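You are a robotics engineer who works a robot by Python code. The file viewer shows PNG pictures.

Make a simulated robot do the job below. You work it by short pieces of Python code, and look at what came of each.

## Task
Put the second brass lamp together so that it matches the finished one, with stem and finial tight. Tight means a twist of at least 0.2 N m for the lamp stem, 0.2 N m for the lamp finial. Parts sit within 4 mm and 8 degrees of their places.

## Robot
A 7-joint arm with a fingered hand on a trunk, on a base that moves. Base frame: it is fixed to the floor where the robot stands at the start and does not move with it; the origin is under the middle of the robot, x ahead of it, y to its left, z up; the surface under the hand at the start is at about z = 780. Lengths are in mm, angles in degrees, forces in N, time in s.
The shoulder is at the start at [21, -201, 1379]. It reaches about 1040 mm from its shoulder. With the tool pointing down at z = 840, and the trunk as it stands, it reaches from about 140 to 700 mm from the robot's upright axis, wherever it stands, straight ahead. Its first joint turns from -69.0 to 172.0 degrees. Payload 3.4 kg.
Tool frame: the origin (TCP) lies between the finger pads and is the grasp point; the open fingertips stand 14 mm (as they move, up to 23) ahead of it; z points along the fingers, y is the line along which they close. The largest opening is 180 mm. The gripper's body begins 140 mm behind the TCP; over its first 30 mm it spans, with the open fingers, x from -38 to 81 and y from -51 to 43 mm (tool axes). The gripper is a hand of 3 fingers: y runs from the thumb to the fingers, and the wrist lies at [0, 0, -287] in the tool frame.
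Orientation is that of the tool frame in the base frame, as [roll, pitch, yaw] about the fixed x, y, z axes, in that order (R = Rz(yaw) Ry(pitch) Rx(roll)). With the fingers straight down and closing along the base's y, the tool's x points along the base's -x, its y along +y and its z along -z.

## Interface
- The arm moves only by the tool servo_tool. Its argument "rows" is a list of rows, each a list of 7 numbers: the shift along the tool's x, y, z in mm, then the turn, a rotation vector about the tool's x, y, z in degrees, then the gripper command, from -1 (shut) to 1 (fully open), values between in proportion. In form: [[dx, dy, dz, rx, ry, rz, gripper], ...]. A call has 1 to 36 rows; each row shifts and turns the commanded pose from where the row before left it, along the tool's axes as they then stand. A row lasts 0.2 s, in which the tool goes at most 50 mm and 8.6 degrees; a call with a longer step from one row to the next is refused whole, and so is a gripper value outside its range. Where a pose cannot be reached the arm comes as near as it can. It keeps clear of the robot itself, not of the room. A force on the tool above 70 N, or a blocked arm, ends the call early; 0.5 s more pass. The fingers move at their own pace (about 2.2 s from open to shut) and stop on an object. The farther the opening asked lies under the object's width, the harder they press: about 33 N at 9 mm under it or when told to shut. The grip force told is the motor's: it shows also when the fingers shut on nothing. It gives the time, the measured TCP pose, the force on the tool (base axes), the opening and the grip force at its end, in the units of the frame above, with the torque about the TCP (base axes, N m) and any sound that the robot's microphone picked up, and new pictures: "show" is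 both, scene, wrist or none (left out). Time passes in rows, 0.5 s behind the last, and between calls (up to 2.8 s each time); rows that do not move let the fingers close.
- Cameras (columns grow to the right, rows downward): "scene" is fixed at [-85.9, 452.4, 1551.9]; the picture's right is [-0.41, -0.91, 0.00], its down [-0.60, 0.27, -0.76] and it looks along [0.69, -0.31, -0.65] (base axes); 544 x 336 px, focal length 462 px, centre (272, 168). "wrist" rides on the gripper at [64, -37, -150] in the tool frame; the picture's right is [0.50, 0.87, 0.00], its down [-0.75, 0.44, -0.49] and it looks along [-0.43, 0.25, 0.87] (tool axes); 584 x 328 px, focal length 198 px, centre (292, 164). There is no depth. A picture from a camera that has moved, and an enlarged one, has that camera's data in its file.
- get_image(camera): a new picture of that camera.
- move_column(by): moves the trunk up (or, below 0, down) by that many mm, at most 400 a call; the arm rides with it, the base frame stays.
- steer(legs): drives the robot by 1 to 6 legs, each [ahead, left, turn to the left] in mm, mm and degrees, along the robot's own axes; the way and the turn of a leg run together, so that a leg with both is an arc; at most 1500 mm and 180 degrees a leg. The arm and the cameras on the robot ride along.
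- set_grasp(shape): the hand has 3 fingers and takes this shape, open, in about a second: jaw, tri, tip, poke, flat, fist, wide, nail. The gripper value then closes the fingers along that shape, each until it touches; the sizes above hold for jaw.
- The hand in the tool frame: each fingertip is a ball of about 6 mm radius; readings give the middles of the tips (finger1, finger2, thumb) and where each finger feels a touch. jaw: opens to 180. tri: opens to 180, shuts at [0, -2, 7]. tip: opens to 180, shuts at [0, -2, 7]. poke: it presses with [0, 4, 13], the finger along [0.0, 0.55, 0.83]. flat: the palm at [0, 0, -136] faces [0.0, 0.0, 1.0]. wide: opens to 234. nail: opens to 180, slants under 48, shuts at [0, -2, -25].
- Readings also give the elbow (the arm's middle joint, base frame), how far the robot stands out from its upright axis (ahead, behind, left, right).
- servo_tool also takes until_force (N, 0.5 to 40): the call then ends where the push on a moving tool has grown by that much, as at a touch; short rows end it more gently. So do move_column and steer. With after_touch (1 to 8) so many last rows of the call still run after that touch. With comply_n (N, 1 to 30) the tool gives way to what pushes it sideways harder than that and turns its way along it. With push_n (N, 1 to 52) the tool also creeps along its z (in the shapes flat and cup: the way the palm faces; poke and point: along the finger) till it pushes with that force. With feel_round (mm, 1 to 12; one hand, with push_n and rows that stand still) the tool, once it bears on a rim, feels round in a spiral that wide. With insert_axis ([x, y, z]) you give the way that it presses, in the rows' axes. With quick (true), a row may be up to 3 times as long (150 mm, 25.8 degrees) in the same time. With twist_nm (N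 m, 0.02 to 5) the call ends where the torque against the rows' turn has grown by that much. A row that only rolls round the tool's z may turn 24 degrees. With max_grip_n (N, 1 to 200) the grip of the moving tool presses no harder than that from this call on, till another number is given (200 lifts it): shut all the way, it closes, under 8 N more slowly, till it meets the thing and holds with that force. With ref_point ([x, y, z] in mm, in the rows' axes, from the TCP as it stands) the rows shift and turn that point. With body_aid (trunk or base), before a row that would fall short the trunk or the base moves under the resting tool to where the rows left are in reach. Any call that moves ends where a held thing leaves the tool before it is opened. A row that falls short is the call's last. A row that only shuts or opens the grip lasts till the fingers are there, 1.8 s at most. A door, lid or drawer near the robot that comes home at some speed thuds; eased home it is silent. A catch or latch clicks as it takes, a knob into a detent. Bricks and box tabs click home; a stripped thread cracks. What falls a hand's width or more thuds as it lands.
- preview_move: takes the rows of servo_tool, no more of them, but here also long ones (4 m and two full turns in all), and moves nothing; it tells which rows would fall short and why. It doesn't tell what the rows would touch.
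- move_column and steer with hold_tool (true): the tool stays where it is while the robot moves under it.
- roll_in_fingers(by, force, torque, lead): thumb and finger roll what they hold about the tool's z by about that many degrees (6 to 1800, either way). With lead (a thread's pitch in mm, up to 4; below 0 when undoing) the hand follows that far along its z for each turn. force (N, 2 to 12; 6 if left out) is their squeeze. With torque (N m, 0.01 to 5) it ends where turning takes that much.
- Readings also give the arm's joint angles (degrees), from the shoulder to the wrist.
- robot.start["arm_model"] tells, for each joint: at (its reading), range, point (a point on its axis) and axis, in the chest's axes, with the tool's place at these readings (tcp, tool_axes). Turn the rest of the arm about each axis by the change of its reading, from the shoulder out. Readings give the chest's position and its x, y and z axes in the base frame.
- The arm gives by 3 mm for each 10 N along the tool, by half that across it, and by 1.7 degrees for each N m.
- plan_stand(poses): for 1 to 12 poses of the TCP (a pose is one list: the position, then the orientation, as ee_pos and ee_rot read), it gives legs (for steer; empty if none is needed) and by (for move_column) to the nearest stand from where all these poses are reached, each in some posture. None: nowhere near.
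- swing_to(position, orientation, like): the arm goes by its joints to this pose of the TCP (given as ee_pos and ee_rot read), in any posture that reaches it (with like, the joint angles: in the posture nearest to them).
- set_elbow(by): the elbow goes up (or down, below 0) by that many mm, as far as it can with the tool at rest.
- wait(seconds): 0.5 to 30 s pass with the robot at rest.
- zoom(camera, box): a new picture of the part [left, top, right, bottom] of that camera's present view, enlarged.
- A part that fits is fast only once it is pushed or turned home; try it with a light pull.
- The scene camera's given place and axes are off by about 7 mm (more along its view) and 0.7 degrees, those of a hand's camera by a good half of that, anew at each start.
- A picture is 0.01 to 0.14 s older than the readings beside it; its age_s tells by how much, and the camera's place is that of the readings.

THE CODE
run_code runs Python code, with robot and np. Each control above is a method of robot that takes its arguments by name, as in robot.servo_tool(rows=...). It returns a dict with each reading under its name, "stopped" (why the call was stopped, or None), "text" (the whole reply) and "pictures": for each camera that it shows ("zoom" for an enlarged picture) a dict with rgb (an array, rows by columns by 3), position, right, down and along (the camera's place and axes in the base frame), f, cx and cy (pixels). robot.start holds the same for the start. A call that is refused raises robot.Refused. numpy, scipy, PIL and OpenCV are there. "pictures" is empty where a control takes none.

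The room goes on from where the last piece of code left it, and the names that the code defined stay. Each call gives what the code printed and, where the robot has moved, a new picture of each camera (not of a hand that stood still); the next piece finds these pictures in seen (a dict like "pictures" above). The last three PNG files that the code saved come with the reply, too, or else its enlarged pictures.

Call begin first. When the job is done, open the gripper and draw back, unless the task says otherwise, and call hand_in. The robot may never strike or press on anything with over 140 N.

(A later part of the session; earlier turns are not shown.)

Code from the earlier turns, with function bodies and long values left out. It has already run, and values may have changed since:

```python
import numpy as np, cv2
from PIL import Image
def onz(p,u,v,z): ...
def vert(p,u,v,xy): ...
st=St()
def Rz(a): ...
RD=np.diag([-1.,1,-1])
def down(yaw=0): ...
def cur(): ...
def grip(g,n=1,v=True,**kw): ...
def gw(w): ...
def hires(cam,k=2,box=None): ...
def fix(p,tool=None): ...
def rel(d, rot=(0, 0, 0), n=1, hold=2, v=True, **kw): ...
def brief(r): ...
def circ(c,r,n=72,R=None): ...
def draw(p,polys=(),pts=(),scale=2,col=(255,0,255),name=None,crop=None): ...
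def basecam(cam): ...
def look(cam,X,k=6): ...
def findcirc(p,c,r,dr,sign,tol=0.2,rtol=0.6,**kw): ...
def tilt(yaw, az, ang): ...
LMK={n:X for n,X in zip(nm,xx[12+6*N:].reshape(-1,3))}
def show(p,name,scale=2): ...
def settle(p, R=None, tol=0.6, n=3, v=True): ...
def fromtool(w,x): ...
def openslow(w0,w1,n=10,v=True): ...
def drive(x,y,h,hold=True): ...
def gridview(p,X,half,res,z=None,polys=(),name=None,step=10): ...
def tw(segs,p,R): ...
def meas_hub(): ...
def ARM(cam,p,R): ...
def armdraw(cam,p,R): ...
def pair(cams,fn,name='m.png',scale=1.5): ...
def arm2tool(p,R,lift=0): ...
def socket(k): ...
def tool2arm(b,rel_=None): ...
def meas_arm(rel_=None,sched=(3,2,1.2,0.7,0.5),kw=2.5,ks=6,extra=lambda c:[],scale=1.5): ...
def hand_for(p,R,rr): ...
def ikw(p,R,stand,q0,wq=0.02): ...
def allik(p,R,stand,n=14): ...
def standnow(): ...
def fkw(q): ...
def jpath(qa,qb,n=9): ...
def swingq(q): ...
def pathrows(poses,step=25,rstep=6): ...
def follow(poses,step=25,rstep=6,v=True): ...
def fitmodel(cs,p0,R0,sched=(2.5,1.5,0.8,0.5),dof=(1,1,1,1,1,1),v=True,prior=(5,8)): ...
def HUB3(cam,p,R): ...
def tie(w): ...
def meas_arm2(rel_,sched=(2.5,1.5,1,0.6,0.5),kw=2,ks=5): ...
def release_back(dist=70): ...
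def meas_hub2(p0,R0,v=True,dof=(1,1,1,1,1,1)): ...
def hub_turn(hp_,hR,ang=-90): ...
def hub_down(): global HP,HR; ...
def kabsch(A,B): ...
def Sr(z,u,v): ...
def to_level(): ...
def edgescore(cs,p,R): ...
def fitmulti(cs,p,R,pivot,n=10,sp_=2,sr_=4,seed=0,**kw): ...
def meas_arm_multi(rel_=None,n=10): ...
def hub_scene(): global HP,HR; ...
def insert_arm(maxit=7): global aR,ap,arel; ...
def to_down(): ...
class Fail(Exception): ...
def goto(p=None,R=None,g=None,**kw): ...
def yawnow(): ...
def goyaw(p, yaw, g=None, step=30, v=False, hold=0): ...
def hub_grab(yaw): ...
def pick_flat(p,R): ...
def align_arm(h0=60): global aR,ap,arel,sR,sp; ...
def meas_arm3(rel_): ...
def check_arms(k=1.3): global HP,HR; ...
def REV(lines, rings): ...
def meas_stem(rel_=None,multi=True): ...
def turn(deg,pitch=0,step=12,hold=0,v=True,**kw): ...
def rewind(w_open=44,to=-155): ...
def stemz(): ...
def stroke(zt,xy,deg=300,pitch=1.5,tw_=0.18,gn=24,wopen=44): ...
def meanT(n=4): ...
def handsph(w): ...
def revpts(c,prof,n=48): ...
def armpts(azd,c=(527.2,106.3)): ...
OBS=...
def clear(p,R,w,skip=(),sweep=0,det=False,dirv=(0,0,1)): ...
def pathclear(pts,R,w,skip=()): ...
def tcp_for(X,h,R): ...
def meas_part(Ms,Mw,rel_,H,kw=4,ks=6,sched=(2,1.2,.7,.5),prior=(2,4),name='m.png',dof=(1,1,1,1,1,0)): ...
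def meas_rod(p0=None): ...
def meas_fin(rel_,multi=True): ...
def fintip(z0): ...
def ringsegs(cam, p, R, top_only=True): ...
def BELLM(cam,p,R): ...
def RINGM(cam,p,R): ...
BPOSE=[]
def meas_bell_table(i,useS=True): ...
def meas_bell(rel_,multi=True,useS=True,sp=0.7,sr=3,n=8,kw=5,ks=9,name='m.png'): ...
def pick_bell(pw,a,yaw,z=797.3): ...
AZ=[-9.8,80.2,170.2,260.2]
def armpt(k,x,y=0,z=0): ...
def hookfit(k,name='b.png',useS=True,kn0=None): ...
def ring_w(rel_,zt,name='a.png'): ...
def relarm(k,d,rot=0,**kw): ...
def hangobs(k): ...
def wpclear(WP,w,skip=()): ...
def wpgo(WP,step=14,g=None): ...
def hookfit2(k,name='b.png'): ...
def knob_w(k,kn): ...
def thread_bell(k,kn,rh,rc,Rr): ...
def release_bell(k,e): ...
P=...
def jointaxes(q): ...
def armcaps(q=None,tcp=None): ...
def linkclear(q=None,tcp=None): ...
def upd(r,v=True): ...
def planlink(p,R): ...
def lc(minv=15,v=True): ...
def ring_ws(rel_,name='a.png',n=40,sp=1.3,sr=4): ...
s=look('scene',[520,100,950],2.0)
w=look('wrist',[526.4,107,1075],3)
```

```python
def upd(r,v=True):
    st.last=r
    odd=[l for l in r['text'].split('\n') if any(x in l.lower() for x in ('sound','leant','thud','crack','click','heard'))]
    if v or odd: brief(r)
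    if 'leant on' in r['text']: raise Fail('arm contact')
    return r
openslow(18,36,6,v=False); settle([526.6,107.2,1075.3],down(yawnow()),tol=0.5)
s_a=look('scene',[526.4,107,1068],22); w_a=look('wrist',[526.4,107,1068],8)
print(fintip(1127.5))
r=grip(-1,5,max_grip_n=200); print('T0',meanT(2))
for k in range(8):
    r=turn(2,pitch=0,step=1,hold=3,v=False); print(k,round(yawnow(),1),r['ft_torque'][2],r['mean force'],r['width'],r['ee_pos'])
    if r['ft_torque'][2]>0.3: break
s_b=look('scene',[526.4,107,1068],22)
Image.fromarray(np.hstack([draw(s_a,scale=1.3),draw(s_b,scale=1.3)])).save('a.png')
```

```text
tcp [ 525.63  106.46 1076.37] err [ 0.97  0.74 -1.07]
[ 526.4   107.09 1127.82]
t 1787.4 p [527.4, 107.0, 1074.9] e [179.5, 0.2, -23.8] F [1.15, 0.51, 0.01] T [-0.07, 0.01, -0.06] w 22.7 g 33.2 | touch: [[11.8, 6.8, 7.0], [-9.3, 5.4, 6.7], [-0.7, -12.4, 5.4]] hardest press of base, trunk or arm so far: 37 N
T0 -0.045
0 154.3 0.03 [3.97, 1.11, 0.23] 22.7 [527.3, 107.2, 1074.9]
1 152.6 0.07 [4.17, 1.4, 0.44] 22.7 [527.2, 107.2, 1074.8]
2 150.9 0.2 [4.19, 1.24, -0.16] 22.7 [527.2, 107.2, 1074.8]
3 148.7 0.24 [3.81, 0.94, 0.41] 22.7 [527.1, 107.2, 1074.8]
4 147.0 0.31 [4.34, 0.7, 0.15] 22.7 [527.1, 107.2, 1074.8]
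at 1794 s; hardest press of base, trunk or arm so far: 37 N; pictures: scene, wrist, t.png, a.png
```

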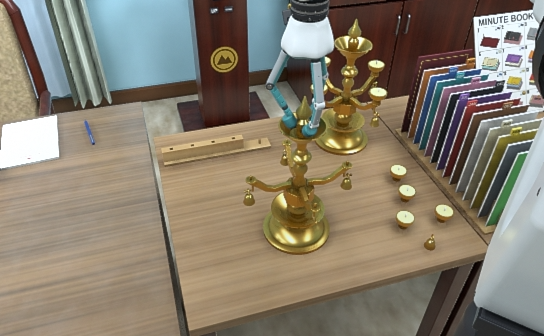

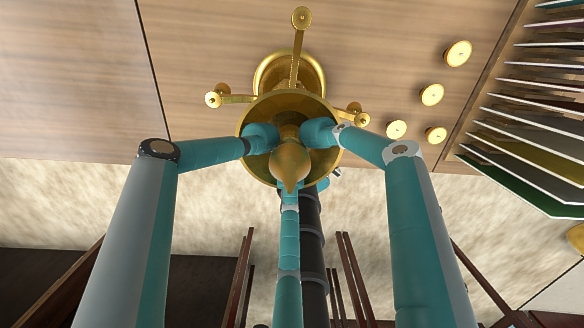

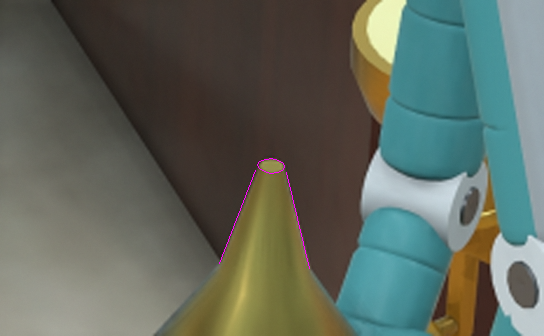

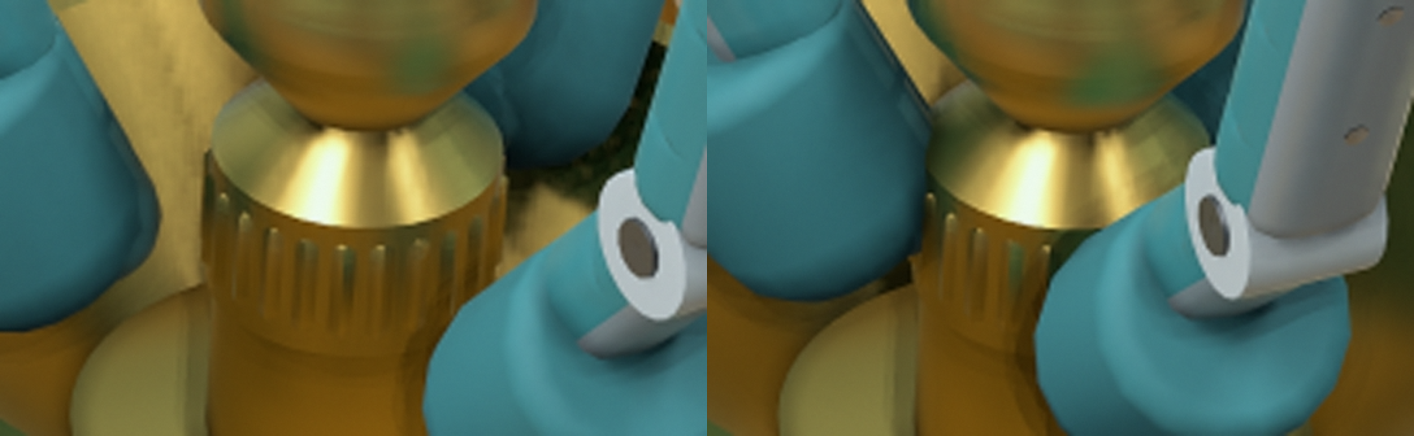

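```python
openslow(18,42,8,v=False); y=yawnow()
goto([526.5,107.1,1080],down(y),step=2,v=False); goto([526.5,107.1,1160],down(y),step=10,v=False)
B=BPOSE[2][0]; a=60
for y0 in (a+30,a+90,a+210,a+270):
    G=np.array([B[0],B[1],797.]); print(y0,clear(G,down(y0),33,skip=('bell2',),sweep=120,det=True),planlink(G,down(y0)))
for yw in (260,20): print(yw,wpclear([(armpt(2,140,0,-3),yw),(armpt(2,84,0,-7),yw)],20))
```

```text
90 {'cupA': (2.3, 2, 0)} (array([ -19.,   90.,  -43.,  125., -137.,   43.,   91.]), np.float64(0.0), {})
150 {'cupD': (15.7, 0, 0)} (array([ -25.,   90.,  -37.,  125., -137.,   43.,   31.]), np.float64(0.0), {})
270 {'cupD': (15.7, 1, 0)} (array([ -21.,   90.,  -41.,  125., -137.,   43.,  -89.]), np.float64(0.0), {})
330 {'cupA': (2.3, 1, 0)} (array([  88.,  103., -147.,  117., -112.,   36.,  172.]), np.float64(33.2), {'fore-files': 28.6, 'wrist-files': 20.2})
260 {'arm2': (15.4, 2, [422.0, 124.0, 904.0]), 'top': (13.9, 3, [422.0, 124.0, 904.0])}
20 {'arm2': (15.4, 0, [422.0, 124.0, 904.0]), 'top': (13.9, 3, [422.0, 124.0, 904.0])}
at 1800 s; hardest press of base, trunk or arm so far: 37 N; pictures: scene, wrist
```

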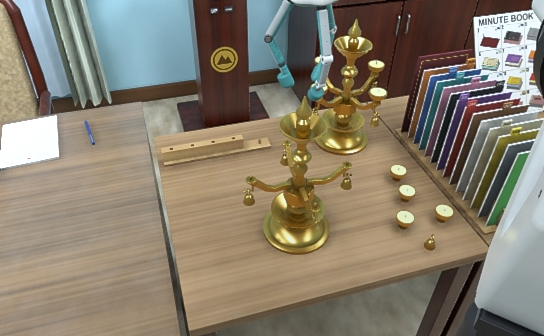

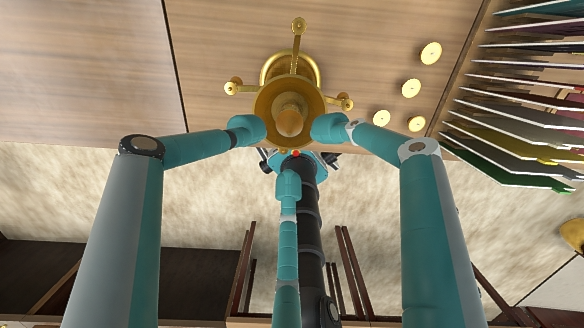

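```python
goto([470,-20,1165],down(180),step=20,hold=1); lc()
w=fix(hires('wrist',2)); x,y,h,z=standnow()
rect=np.array([[287,269,0],[287,-269,0],[-287,-269,0],[-287,269,0],[287,269,0.]])
gridview(w,[-150,90,0],800,1.6,z=0,polys=[rect@Rz(h).T+[x,y,0],rect@Rz(h).T+[x-80,y,0]],name='a.png')
```

```text
t 1802.0 p [468.4, -20.5, 1164.6] e [-179.9, 0.0, -0.1] F [0.6, -0.4, -0.4] T [0.0, -0.02, 0.0] w 42.7 g 0.0 | hardest press of base, trunk or arm so far: 37 N
   links {}
at 1802 s; hardest press of base, trunk or arm so far: 37 N; pictures: scene, wrist, a.png
```

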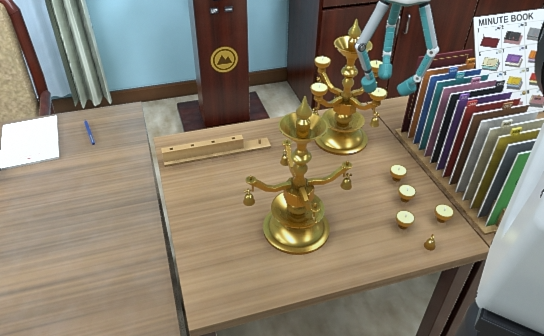

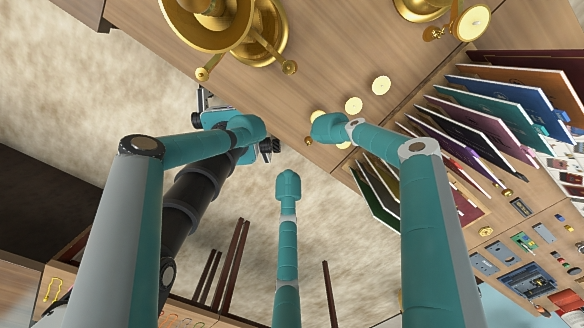

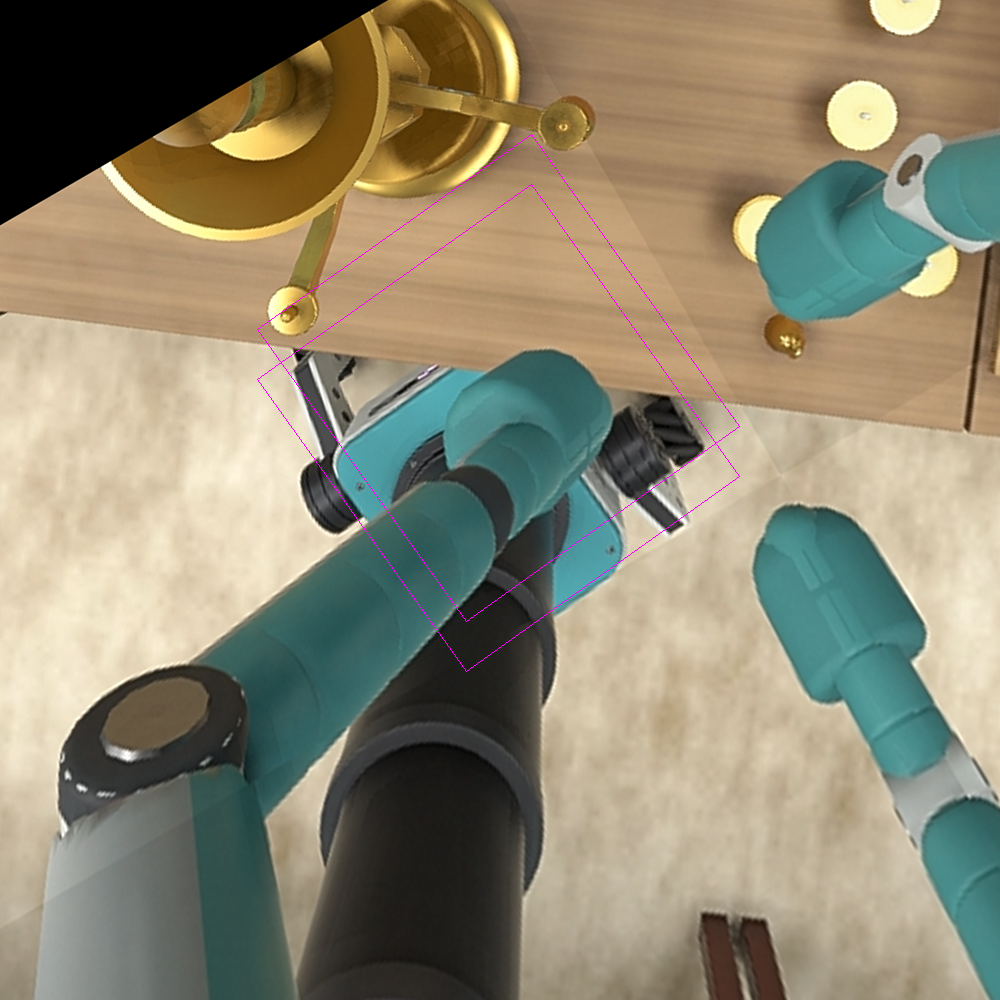

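```python
drive(-45,92,35.5)
for nm,G,y0 in [('bell2',[365,-138,797],150),('bell2',[365,-138,797],270),('hook2',armpt(2,84,0,-7),260),('hook2',armpt(2,84,0,-7),200)]+[('cup'+c,LMK['cup'+c]-[0,0,8],200) for c in 'ABCD']+[('pin%d'%k,armpt(k,77.6,0,70),200) for k in range(4)]:
    print(nm,y0,planlink(np.array(G,float),down(y0)))
```

```text
t 1804.5 p [471.6, -20.3, 1163.3] e [-179.9, 0.1, -0.2] F [0.2, 0.9, 0.8] T [0.02, -0.01, -0.01] w 42.7 g 0.0 | hardest press of base, trunk or arm so far: 37 N
[-42.1, 91.8, 35.5] [86.4, 87.9, -75.0, 117.2, -85.1, 100.1, -24.7] [349.6, -349.2, 1389.5] [454.0, 275.0, 269.0, 664.0]
bell2 150 (array([  25.,   90.,  -80.,  113., -119.,   41.,   12.]), np.float64(0.0), {})
bell2 270 (array([  23.,   90.,  -77.,  113., -119.,   41., -108.]), np.float64(0.0), {})
hook2 260 (array([  74.,   62., -100.,  110., -106.,   70.,  -82.]), np.float64(0.0), {'fore-top': 28.2, 'wrist-top': 22.2})
hook2 200 (array([  69.,   62.,  -95.,  110., -107.,   72.,  -23.]), np.float64(0.0), {'fore-top': 28.0, 'wrist-top': 22.0})
cupA 200 (array([  48.,   87.,  -96.,  104., -107.,   45.,  -50.]), np.float64(0.0), {})
cupB 200 (array([ 49.,  88., -97.,  90., -92.,  42., -71.]), np.float64(0.0), {'fore-files': 30.7, 'wrist-files': 24.3})
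cupC 200 (array([ 49.,  84., -94.,  76., -81.,  45., -86.]), np.float64(0.0), {'fore-files': 16.7, 'wrist-files': 15.8})
cupD 200 (array([  57.,   96., -112.,  102., -101.,   35.,  -64.]), np.float64(0.0), {'fore-files': 17.3, 'wrist-files': 15.7})
pin0 200 (array([ 74.,  63., -85.,  80., -95.,  80., -57.]), np.float64(0.0), {})
pin1 200 (array([ 79.,  52., -91.,  87., -96.,  80., -38.]), np.float64(0.0), {})
pin2 200 (array([  78.,   65.,  -94.,  115., -101.,   78.,  -24.]), np.float64(0.0), {})
pin3 200 (array([ 68.,  81., -84., 107., -98.,  76., -48.]), np.float64(0.0), {})
at 1804 s; hardest press of base, trunk or arm so far: 37 N; pictures: scene, wrist
```

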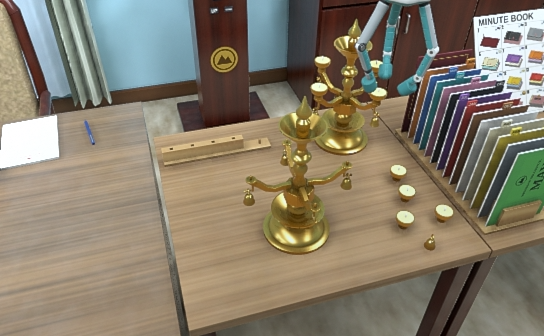

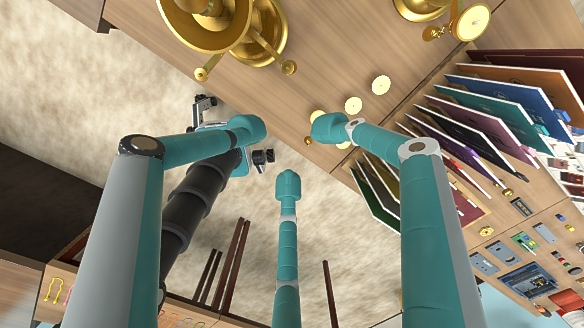

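```python
B=BPOSE[2][0]
WP=[(cur()[0],180),([400,-90,1050],160),([B[0],B[1],920],150)]
print(wpclear(WP,34))
goto([400,-90,1050],down(160),gw(33),step=20,v=False); lc()
goto([B[0],B[1],920],down(150),step=20,v=False); lc()
Rb=tilt(150,240,4); G=B+[0,0,9.6]-Rb[:,2]*7
print(pathclear([G,G-Rb[:,2]*110],Rb,33,skip=('bell2',)))
goto(G-Rb[:,2]*36,Rb,step=10,hold=3); lc()
pw,a=meas_bell_table(2)
```

```text
{}
   links {}
   links {}
{'cupD': (17.0, 0, 0)}
t 1811.3 p [367.8, -135.1, 832.7] e [176.1, 0.0, -29.7] F [0.36, -0.35, -0.21] T [0.0, -0.01, 0.04] w 33.1 g 0.1 | hardest press of base, trunk or arm so far: 37 N
   links {}
wrist [ 364.83 -137.07  780.5 ] 59.825706657210404
at 1811 s; hardest press of base, trunk or arm so far: 37 N; pictures: scene, wrist, m.png
```

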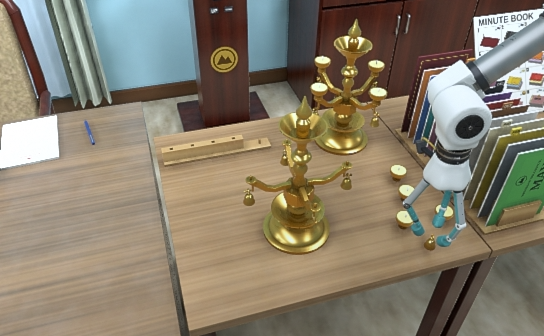

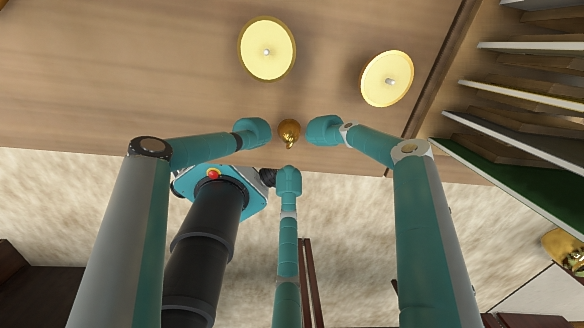

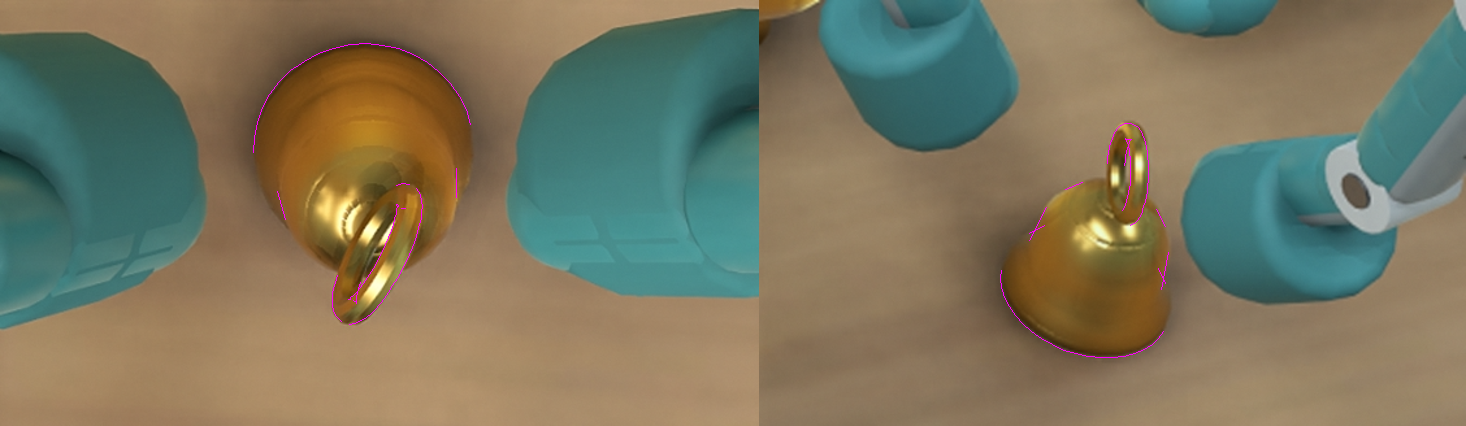

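```python
G=pw+[0,0,9.6]-Rb[:,2]*7
r=goto(G-Rb[:,2]*20,Rb,step=4,until_force=2.5,hold=1); settle(G-Rb[:,2]*20,Rb,tol=0.8,v=False)
r=goto(G,Rb,step=3,until_force=2,hold=2); settle(G,Rb,tol=0.7); lc()
b=basecam('wrist'); Rt=b['tool'][1]; rbl=(Rt.T@(pw-b['tcp']),Rt.T@Rz(a))
r=grip(gw(8),9,max_grip_n=9); print(r['fingertips'])
r=rel([0,0,20],n=6,hold=3)
rh,rc,Rr=ring_ws(rbl,n=24,sp=1.0); Rt=cur()[1]; R0=Rt.T@Rr; rbl=(rh-R0[:,2]*27.8,R0)
```

```text
t 1812.5 p [367.4, -134.1, 819.2] e [176.2, 0.1, -30.2] F [0.6, 0.3, 0.9] T [0.04, -0.03, -0.01] w 33.1 g 0.2 | hardest press of base, trunk or arm so far: 37 N
t 1816.7 p [364.7, -137.8, 797.8] e [176.2, 0.5, -29.9] F [-0.19, -0.35, -0.46] T [-0.01, 0.01, 0.02] w 33.1 g 0.1 | hardest press of base, trunk or arm so far: 37 N
tcp [ 364.68 -136.75  797.04] err [0.39 0.1  0.04]
   links {}
t 1821.2 p [365.0, -136.3, 797.2] e [176.1, -0.3, -29.7] F [0.1, 0.19, 0.28] T [0.0, 0.0, -0.01] w 18.2 g 9.1 | touch: [[8.7, 5.5, 8.3], [-8.7, 4.8, 7.9], [0.6, -8.8, 7.1]] hardest press of base, trunk or arm so far: 37 N
[[12.5, 6.7, 7.1], [-11.6, 7.2, 7.7], [0.0, -13.6, 6.1]]
t 1823.1 p [365.7, -136.5, 816.1] e [176.1, -0.3, -29.7] F [0.0, -0.18, -0.51] T [-0.03, -0.02, 0.03] w 18.5 g 8.7 | touch: [[7.8, 4.8, 7.0], [-8.5, 4.9, 7.4], [-0.6, -10.3, 7.6]] hardest press of base, trunk or arm so far: 37 N
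scores [0.831, 0.829, 0.828, 0.818, 0.81] p [ 362.08 -135.3   800.74] [ 5.47 -1.53 58.47]
  ring in hand [ -0.69   1.67 -12.13] normal az 58.5 el 1.5
at 1823 s; hardest press of base, trunk or arm so far: 37 N; pictures: scene, wrist, a.png
```

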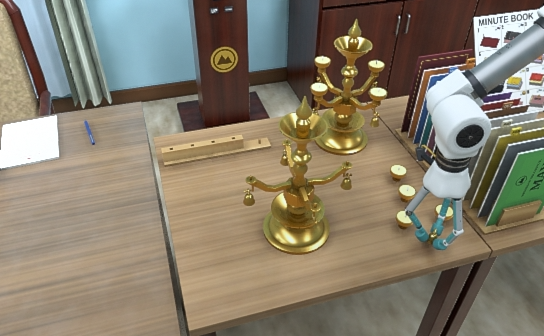

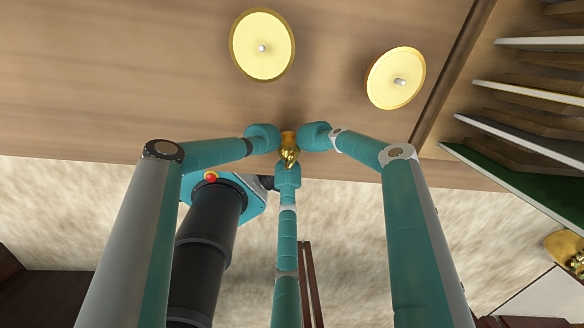

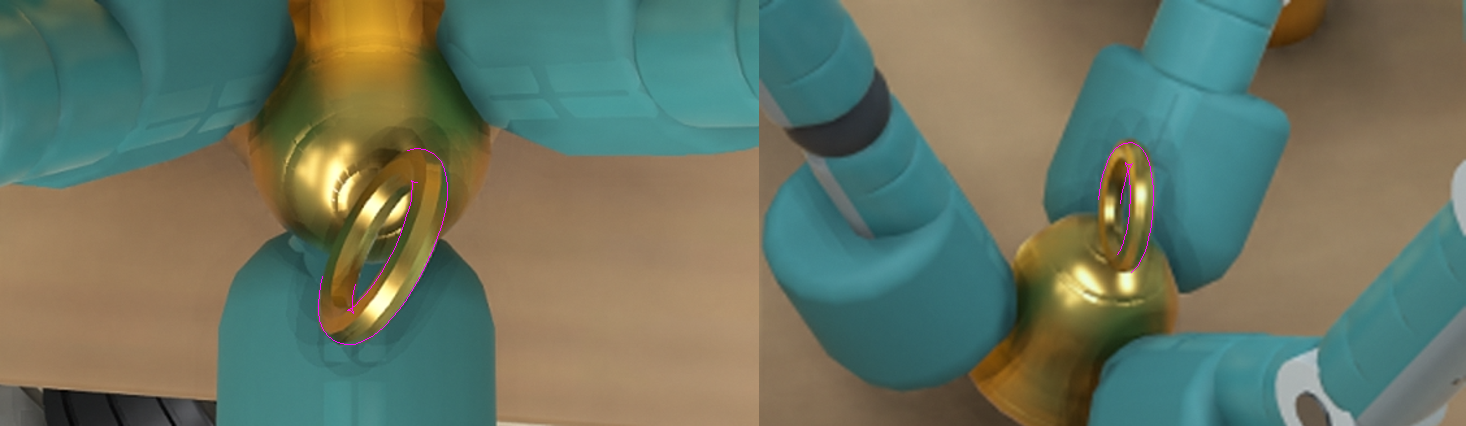

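```python
del OBS['bell2']
k=2; Rq=Rz(AZ[2]-58.5)@Rb
T1=tcp_for(armpt(k,106,0,9.0),rh,Rq); T2=tcp_for(armpt(k,136,0,9.0),rh,Rq); T3=tcp_for(armpt(k,84,0,5.5),rh,Rq)
print(T2,pathclear([[372,-20,910],[365,70,910],T2,T3],Rq,20), wpclear([([367,-135,905],150),([372,-20,910],262)],20))
goto([367,-135,905],Rb,step=12,v=False); lc()
goto([372,-20,910],Rq,step=10,v=False); lc()
goto([365,70,910],Rq,step=12,v=False); lc()
goto(T2,Rq,step=10,v=False); lc()
goto(T1,Rq,step=6,hold=3); lc(); print(planlink(T3,Rq))
kn,wk,sk=hookfit(2); _,rc,Rr=ring_w(rbl,rh[2]); print('ring - knob in arm frame',Rz(AZ[k]).T@(rc-kn))
```

```text
[370.4  134.07 908.08] {'arm2': (14.4, 0, 16)} {}
   links {}
   links {}
   links {}
   links {}
t 1835.4 p [401.2, 129.9, 907.0] e [175.7, -0.1, 81.9] F [0.35, -0.01, -0.25] T [-0.01, 0.02, -0.01] w 18.3 g 9.2 | touch: [[8.8, 4.6, 8.1], [-8.9, 5.1, 7.4], [0.2, -9.5, 6.8]] hardest press of base, trunk or arm so far: 37 N
   links {'fore-top': 64.5, 'wrist-top': 58.2}
(array([  69.,   62.,  -94.,  114., -113.,   74.,  -80.]), np.float64(0.0), {'fore-top': 44.9, 'wrist-top': 37.5})
scores [0.64, 0.639, 0.637, 0.602, 0.558] p [415.99 126.79 919.99] [ -0.   87.2 170.2]
  knob [415.99 126.79 919.99] dev [-0.12 -1.26 -0.71]
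scores [0.794, 0.766, 0.754, 0.725, 0.618] p [400.92 125.31 891.78] [  9.6   -0.03 169.98]
  ring in hand [  0.2    1.91 -12.13] normal az 170.0 el 0.0
ring - knob in arm frame [14.51 -0.56 -0.94]
at 1835 s; hardest press of base, trunk or arm so far: 37 N; pictures: scene, wrist, b.png, a.png
```

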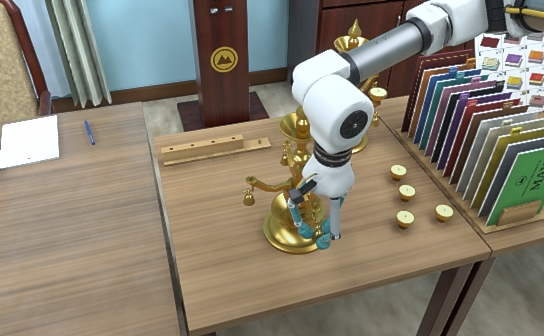

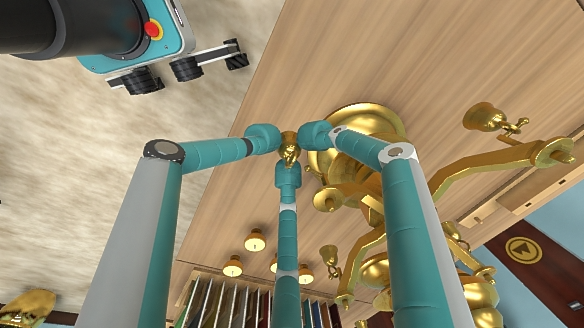

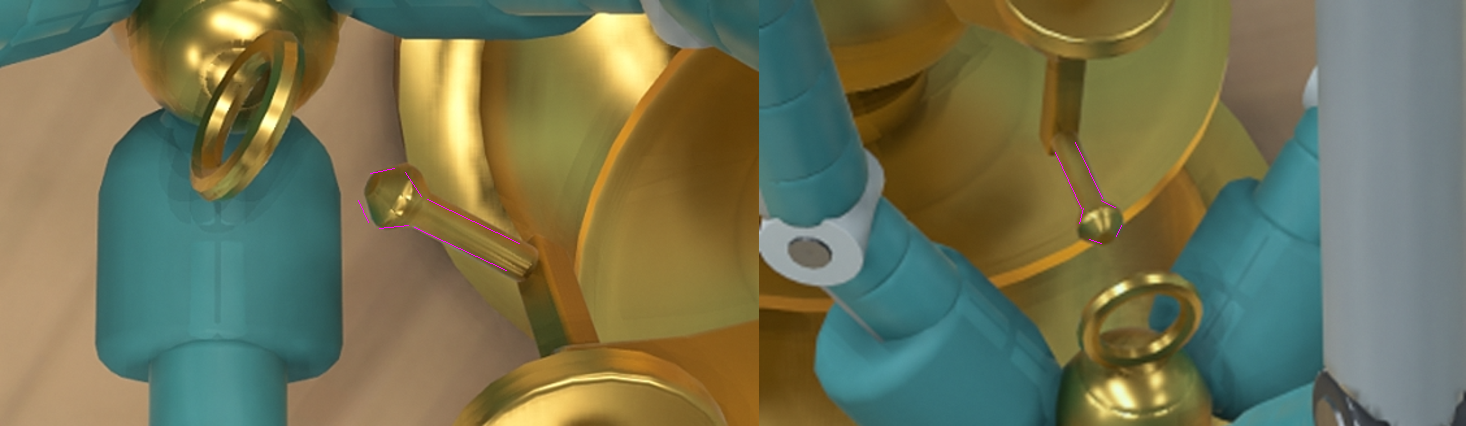

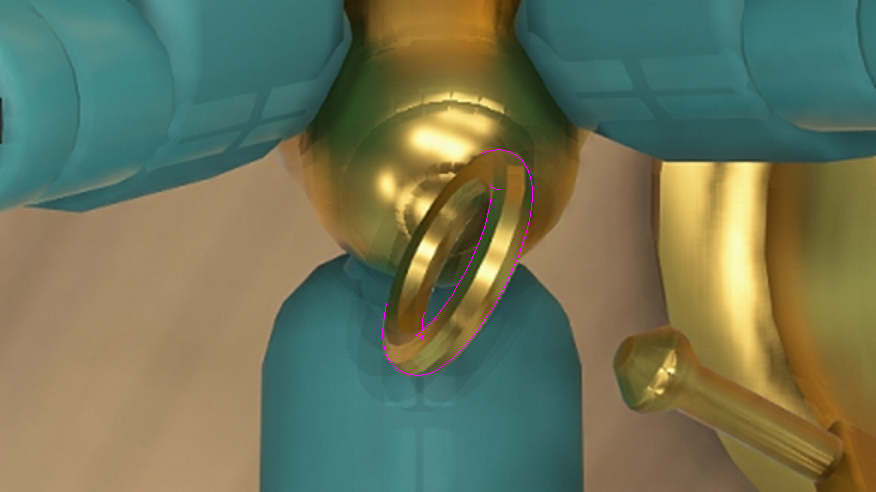

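```python
Rt=cur()[1]; R0=Rt.T@Rz(170); rbl=(np.array([0.2,1.9,-12.13])-R0[:,2]*27.8,R0)
kn,e=thread_bell(2,kn,rh,rc,Rr); lc()
s=look('scene',kn,12); show(s,'b.png',1.5)
```

```text
t 1837.4 p [409.8, 127.5, 908.8] e [175.7, -0.1, 81.9] F [0.23, -0.18, -0.01] T [0.02, 0.0, -0.03] w 17.4 g 8.6 | touch: [[9.7, 4.7, 8.5], [-7.9, 5.7, 7.6], [-0.3, -9.9, 8.0]] hardest press of base, trunk or arm so far: 37 N
scores [0.866, 0.853, 0.85, 0.85, 0.843] p [415.42 127.37 921.95] [ -0.   87.2 170.2]
scores [0.787, 0.77, 0.722, 0.72, 0.719] p [410.67 126.96 893.06] [  1.88   3.81 175.71]
  ring in hand [  1.17   1.17 -12.13] normal az 175.7 el -3.8
ring - knob [ 7.42 -0.52  1.01]
t 1838.5 p [409.0, 126.3, 907.1] e [175.7, -0.1, 81.9] F [-0.27, 0.03, -0.24] T [-0.03, 0.02, -0.01] w 16.6 g 8.9 | touch: [[9.0, 5.0, 8.0], [-7.7, 5.4, 7.2], [0.7, -10.5, 8.8]] hardest press of base, trunk or arm so far: 37 N
scores [0.842, 0.829, 0.827, 0.825, 0.823] p [415.88 126.53 920.22] [ -0.   87.2 170.2]
scores [0.682, 0.678, 0.676, 0.663, 0.63] p [409.14 127.51 891.49] [ -1.03   0.81 167.55]
  ring in hand [  0.88   1.   -12.13] normal az 167.6 el -0.8
ring - knob [ 7.28  0.6  -0.8 ]
t 1841.9 p [422.7, 125.0, 906.3] e [175.7, -0.1, 81.9] F [-0.05, 0.25, -0.3] T [-0.01, -0.02, -0.01] w 18.6 g 8.8 | touch: [[8.7, 4.7, 7.5], [-8.8, 4.6, 7.6], [0.6, -10.1, 8.3]] hardest press of base, trunk or arm so far: 37 N
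scores [0.704, 0.665, 0.659, 0.655, 0.647] p [415.93 127.49 921.89] [ -0.   87.2 170.2]
scores [0.829, 0.828, 0.765, 0.748, 0.706] p [423.76 124.91 891.52] [ -0.59   1.52 170.61]
  ring in hand [ -0.33   1.25 -12.13] normal az 170.6 el -1.5
ring - knob [-6.93  0.73 -0.94]
   links {'fore-top': 49.5, 'wrist-top': 42.2}
at 1842 s; hardest press of base, trunk or arm so far: 37 N; pictures: scene, wrist, a.png, b.png
```

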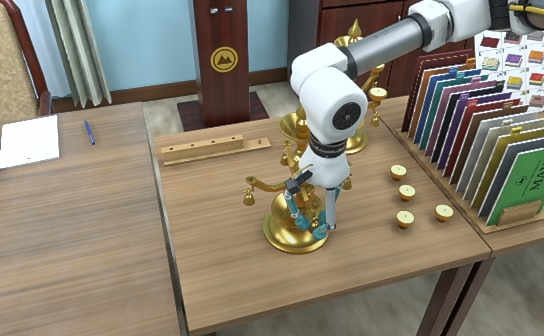

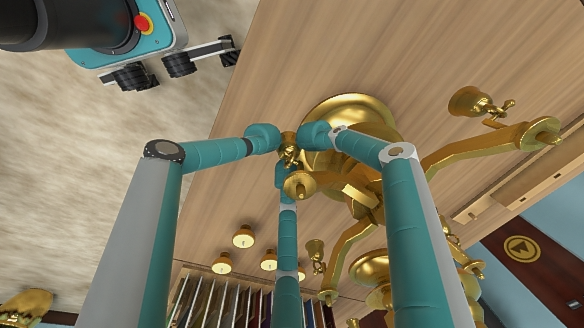

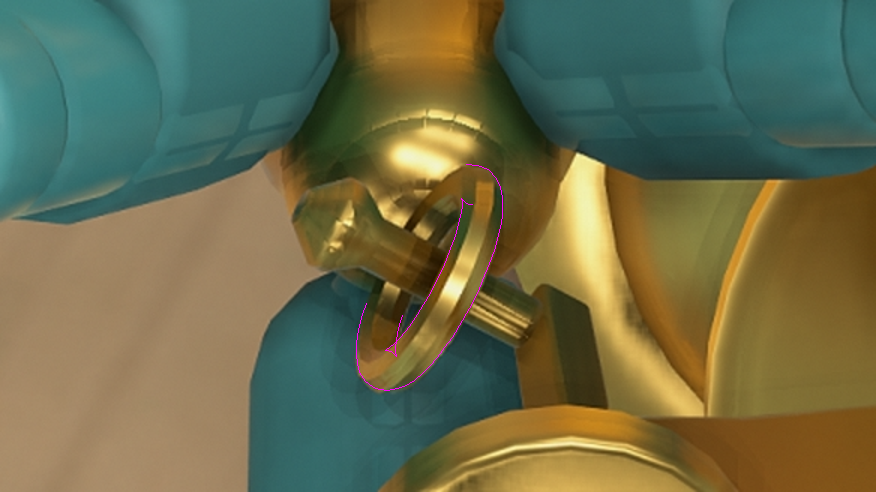

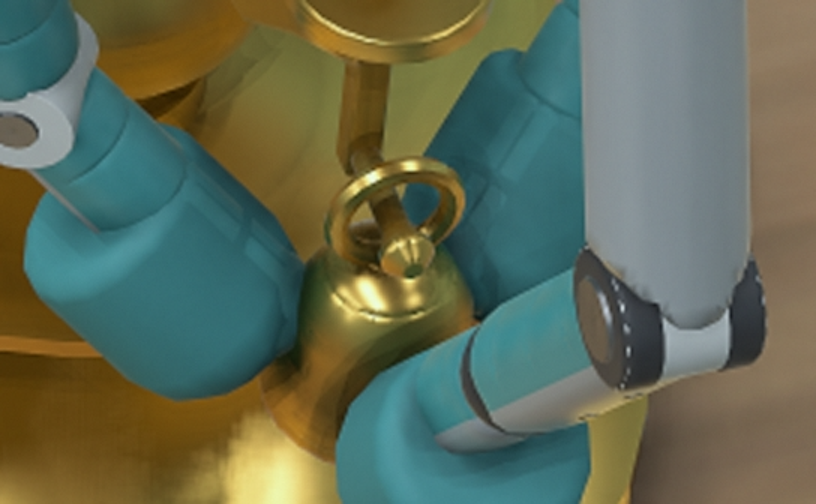

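```python
release_bell(2,e)
p0=cur()[0]; ee=Rz(yawnow()-90)@np.array([1.,0,0]); print(pathclear([p0,p0+ee*60],cur()[1],44))
rel(ee*60,n=12,hold=2); lc()
ims=[]
for c in 'ABCD':
    X=LMK['cup'+c]; s=look('scene',X-[0,0,12],9); ims.append(draw(s,[circ(X,18.5),circ(X-[0,0,30.5],10.5)],scale=1.3)[:,150:560])
Image.fromarray(np.hstack(ims)).save('a.png')
```

```text
t 1843.5 p [422.8, 124.6, 904.9] e [175.7, -0.1, 81.9] F [0.1, -0.7, 0.9] T [0.01, -0.02, 0.01] w 19.0 g 9.3 | touch: [[9.4, 4.7, 7.1], [-8.6, 5.2, 7.4], [0.5, -10.8, 7.4]] hardest press of base, trunk or arm so far: 37 N stopped in row 6: the force on the tool changed by as much as was asked; the commanded pose now lies on the row's line, as far along as the tool got
t 1849.4 p [423.0, 124.6, 904.7] e [175.7, -0.1, 81.9] F [-0.08, -0.19, 0.06] T [0.01, 0.03, 0.04] w 41.3 g 0.2 | hardest press of base, trunk or arm so far: 37 N
{'arm2': (23.1, 1, 8), 'top': (23.4, 3, 0), 'hang2': (8.6, 1, 16)}
t 1852.3 p [363.5, 133.7, 905.4] e [175.7, -0.1, 81.8] F [0.3, -0.04, -0.06] T [-0.02, -0.02, -0.02] w 41.3 g 0.1 | hardest press of base, trunk or arm so far: 37 N
   links {}
at 1852 s; hardest press of base, trunk or arm so far: 37 N; pictures: scene, wrist, b.png, a.png
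```

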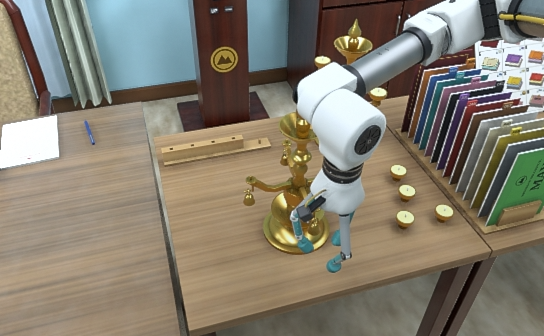

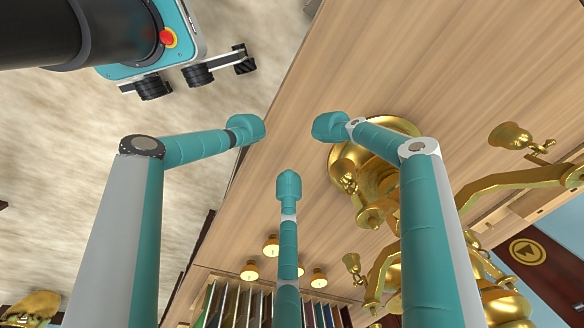

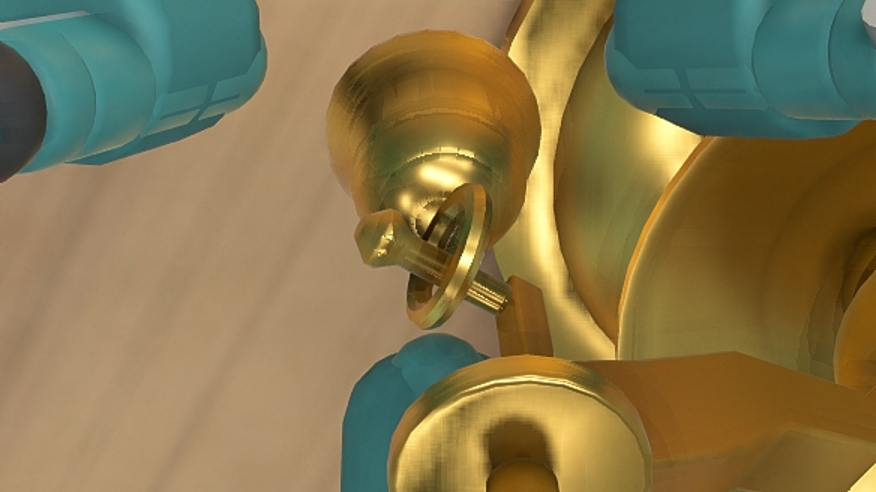

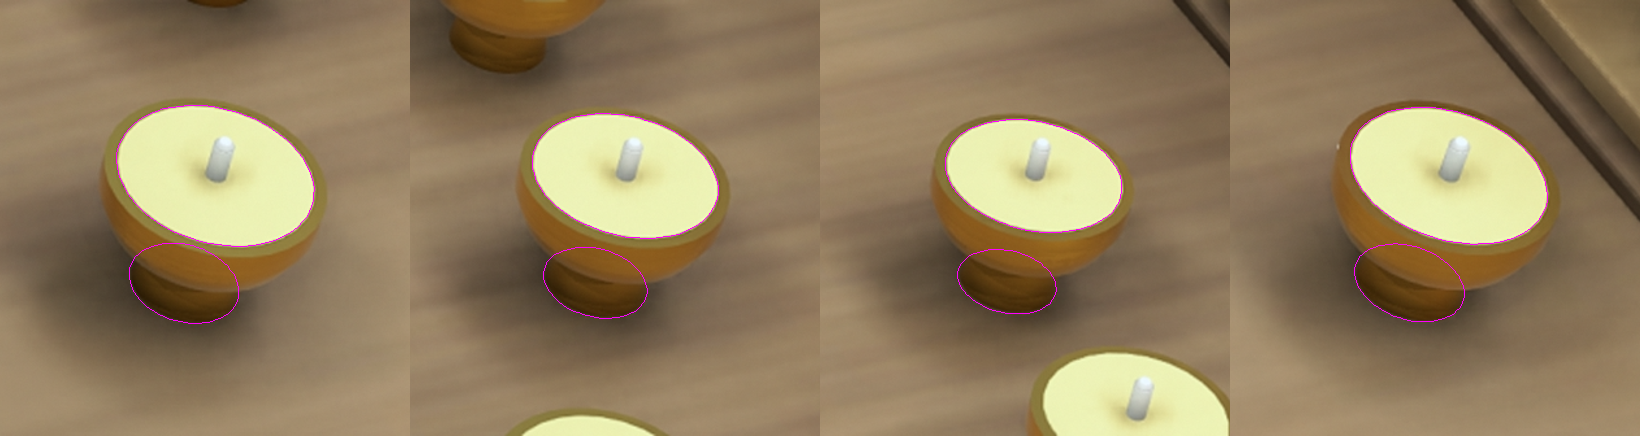

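```python
for c in 'ABCD':
    G=LMK['cup'+c]+[0,0,2]
    print(c,[(y,clear(G,down(y),52,skip=('cup'+c,),sweep=230)) for y in range(60,330,15)])
s=look('scene',[520,-290,930],2.2)
draw(s,[np.array([[380,-275,781],[760,-275,781],[760,-275,1030],[380,-275,1030],[380,-275,781.]])],scale=2,name='a.png')
```

```text
A [(60, 18.7), (75, 25.1), (90, 26.4), (105, 21.9), (120, 23.6), (135, 31.0), (150, 23.0), (165, 17.9), (180, 18.7), (195, 25.1), (210, 26.4), (225, 21.9), (240, 23.6), (255, 31.0), (270, 23.0), (285, 17.9), (300, 18.7), (315, 25.1)]
B [(60, -4.5), (75, -1.8), (90, 6.0), (105, 17.9), (120, 18.6), (135, 23.6), (150, 23.7), (165, 13.9), (180, 7.8), (195, 7.0), (210, 11.6), (225, 17.9), (240, 18.6), (255, 23.6), (270, 23.7), (285, 13.9), (300, 7.8), (315, 7.0)]
C [(60, -12.2), (75, -15.4), (90, -17.6), (105, -7.1), (120, -3.3), (135, -2.0), (150, -8.2), (165, -12.8), (180, -0.6), (195, 15.3), (210, 4.7), (225, -1.6), (240, -3.3), (255, -2.0), (270, 4.5), (285, 15.4), (300, 24.1), (315, 15.3)]
D [(60, -9.1), (75, -7.2), (90, -12.4), (105, -17.5), (120, -6.1), (135, -6.2), (150, -5.9), (165, 4.5), (180, 13.1), (195, 7.7), (210, -4.1), (225, -5.7), (240, -6.1), (255, -6.2), (270, -5.9), (285, 4.5), (300, 13.1), (315, 7.7)]
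at 1852 s; hardest press of base, trunk or arm so far: 37 N; pictures: a.png
```

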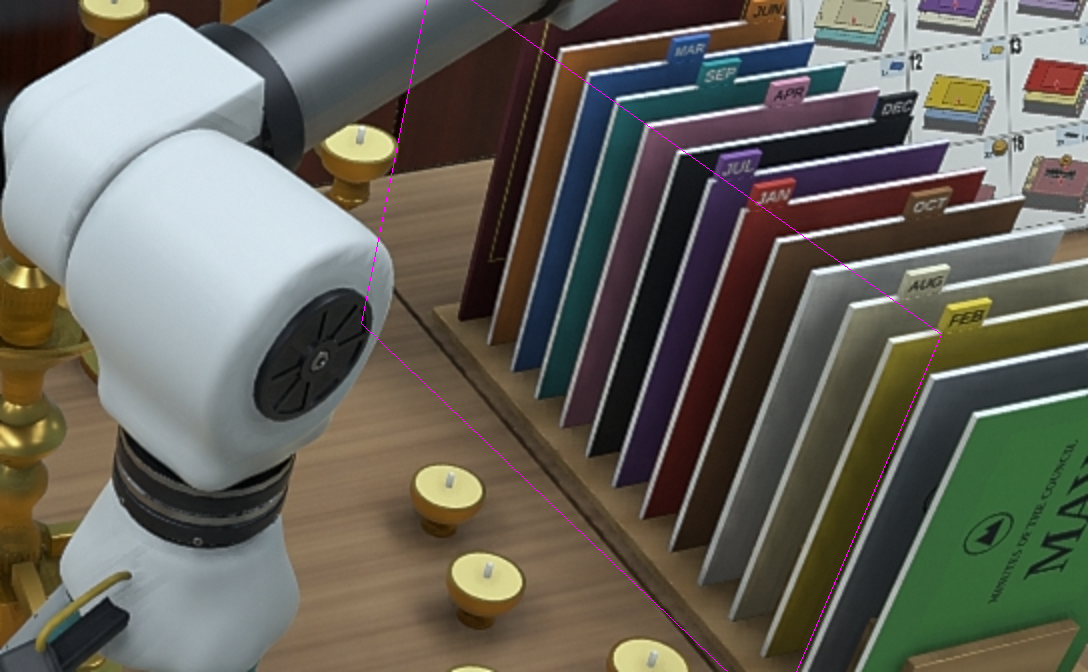

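```python
A_=onz(s,488/2,344/2,790.); B_=onz(s,765/2,655/2,790.); print(A_,B_, vert(s,561/2,48/2,A_[:2]) if True else '', vert(s,891/2,339/2,B_[:2]))
d=(A_-B_)/np.linalg.norm(A_-B_); OBS['files']=np.array([B_+d*t+[0,5,z-790] for t in range(-80,420,8) for z in range(781,1010,8)])
for c in 'BCD':
    G=LMK['cup'+c]+[0,0,2]
    print(c,[(y,clear(G,down(y),52,skip=('cup'+c,'cupA'),sweep=230)) for y in range(135,330,15)])
X=LMK['cupA']; yaw=200
WP=[(cur()[0],262),([365,60,930],262),([380,-40,930],230),([X[0],X[1],900],yaw)]; print(wpclear(WP,52))
goto([365,60,930],down(262),gw(52),step=15,v=False); goto([380,-40,930],down(230),step=15,v=False); lc(); goto([X[0],X[1],900],down(yaw),step=15,v=False); lc()
goto([X[0],X[1],846],down(yaw),step=10,hold=3)
w=look('wrist',X,4); res=findcirc(w,X,18.5,3,-1,ch=[0,0,1]); print(res[:2]); Xw=res[0]
CUPM=REV([],[(18.5,30.5,1),(21,30.3,2),(10.5,0.3,0)]); CUPW=REV([],[(18.5,30.5,1),(21,30.3,2)])
draw(w,[circ(Xw,18.5),circ(Xw,21)],scale=1.5,name='a.png')
```

```text
[ 700.18 -328.3   790.  ] [ 412.98 -293.97  790.  ] [ 700.75 -327.72  999.95] [ 414.48 -292.96  999.06]
B [(135, 34.4), (150, 23.7), (165, 13.9), (180, 7.8), (195, 7.0), (210, 11.6), (225, 20.7), (240, 31.4), (255, 34.4), (270, 23.7), (285, 13.9), (300, 7.8), (315, 7.0)]
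C [(135, 7.0), (150, -8.2), (165, -12.8), (180, -0.6), (195, 19.0), (210, 15.3), (225, 12.7), (240, 7.8), (255, 7.0), (270, 11.6), (285, 20.7), (300, 31.3), (315, 27.2)]
D [(135, 3.7), (150, 12.2), (165, 24.2), (180, 25.6), (195, 13.0), (210, 4.0), (225, -0.5), (240, -0.1), (255, 3.7), (270, 12.2), (285, 24.2), (300, 25.6), (315, 13.0)]
{'arm2': (9.3, 0, [365.0, 78.0, 924.0]), 'hang2': (19.3, 0, [364.0, 88.0, 921.0])}
   links {}
   links {}
t 1859.8 p [437.1, -121.4, 846.8] e [-179.8, -0.1, 19.9] F [-0.03, -0.29, -0.32] T [-0.03, 0.03, -0.01] w 50.0 g 0.1 | hardest press of base, trunk or arm so far: 37 N
(array([ 436.24, -120.99,  811.02]), np.float64(18.288780576625754))
at 1860 s; hardest press of base, trunk or arm so far: 37 N; pictures: scene, wrist, a.png
```

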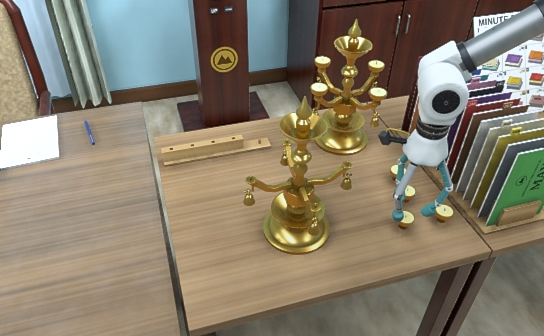

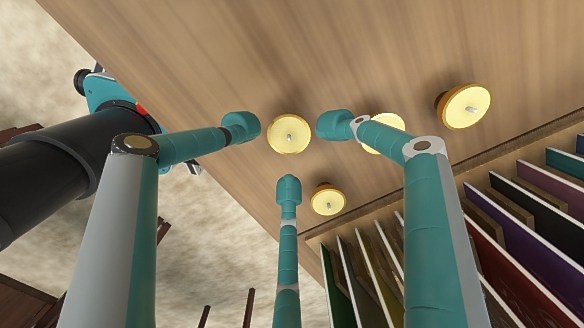

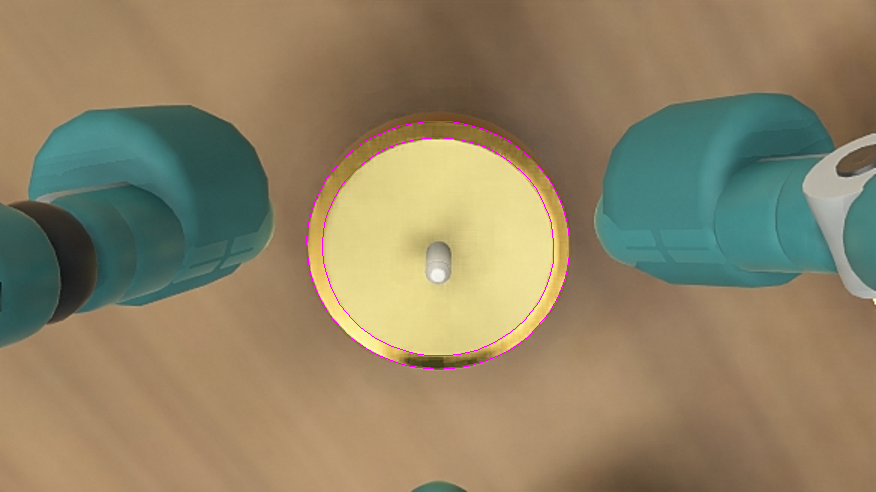

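```python
def pick_cup(Xw,yaw,z=812.3):
    Rq=down(yaw); settle([Xw[0],Xw[1],832],Rq,tol=0.8,v=False)
    r=goto([Xw[0],Xw[1],z],Rq,step=3,until_force=2,hold=2,v=False); assert not r['stopped']; settle([Xw[0],Xw[1],z],Rq,tol=0.7); lc()
    r=grip(gw(30),9,max_grip_n=11); print(r['fingertips'])
    r=rel([0,0,22],n=6,hold=3)
CUPW=REV([(1.7,32,1.7,37)],[(18.4,30.5,1),(21,30.3,2)]); CUPM=REV([(1.7,32,1.7,37)],[(18.4,30.5,1),(21,30.3,2),(10.5,0.3,0)])
def meas_cup(rel_,n=10,sp=0.8,sr=2,name='m.png'):
    b=basecam('wrist'); Rt=b['tool'][1]; p,R=fromtool(b,rel_[0]),Rt@rel_[1]
    w=look('wrist',p+R[:,2]*30,4.2); s=look('scene',p+R[:,2]*14,8)
    p,R=fitmulti([(w,CUPW),(s,CUPM)],p,R,np.array([0,0,30.]),n=n,sp_=sp,sr_=sr,sched=(2,1.2,.7,.4),prior=(2,4),dof=(1,1,1,1,1,0))
    Image.fromarray(np.hstack([draw(w,tw(CUPW(w,p,R),p,R),scale=1.3),draw(s,tw(CUPM(s,p,R),p,R),scale=1.3)[:426]])).save(name)
    rr=(Rt.T@(p-w['tcp']),Rt.T@R); print('  foot',p,'axis',np.degrees(R[:2,2]),'in hand',rr[0],np.degrees(rr[1][:2,2])); return p,R,rr
pick_cup(Xw,200)
p,R,rc_=meas_cup((np.array([0,0,31.]),RD.T))
```

```text
tcp [ 435.35 -120.56  812.86] err [ 0.89 -0.43 -0.56]
   links {}
t 1868.9 p [435.4, -121.3, 812.2] e [180.0, -0.2, 19.7] F [0.11, 0.02, -0.01] T [0.0, -0.01, -0.04] w 38.8 g 11.2 | touch: [[18.2, 10.7, 7.2], [-16.4, 9.6, 7.2], [0.6, -21.4, 6.7]] hardest press of base, trunk or arm so far: 37 N
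[[22.2, 12.2, 6.9], [-19.6, 11.5, 7.1], [0.0, -24.4, 6.1]]
t 1870.8 p [436.5, -122.1, 835.9] e [180.0, -0.2, 19.7] F [-0.13, 0.1, -0.62] T [0.0, -0.04, -0.01] w 38.8 g 10.7 | touch: [[17.1, 10.2, 6.5], [-16.0, 9.9, 7.4], [-0.2, -21.1, 6.6]] hardest press of base, trunk or arm so far: 37 N
scores [0.775, 0.775, 0.773, 0.772, 0.772] p [ 437.01 -119.9   804.16] [  -2.13    0.32 -159.56]
  foot [ 437.01 -119.9   804.16] axis [ 0.44 -2.11] in hand [ 1.22 -1.61 31.31] [-0.09  2.13]
at 1871 s; hardest press of base, trunk or arm so far: 37 N; pictures: scene, wrist, m.png
```

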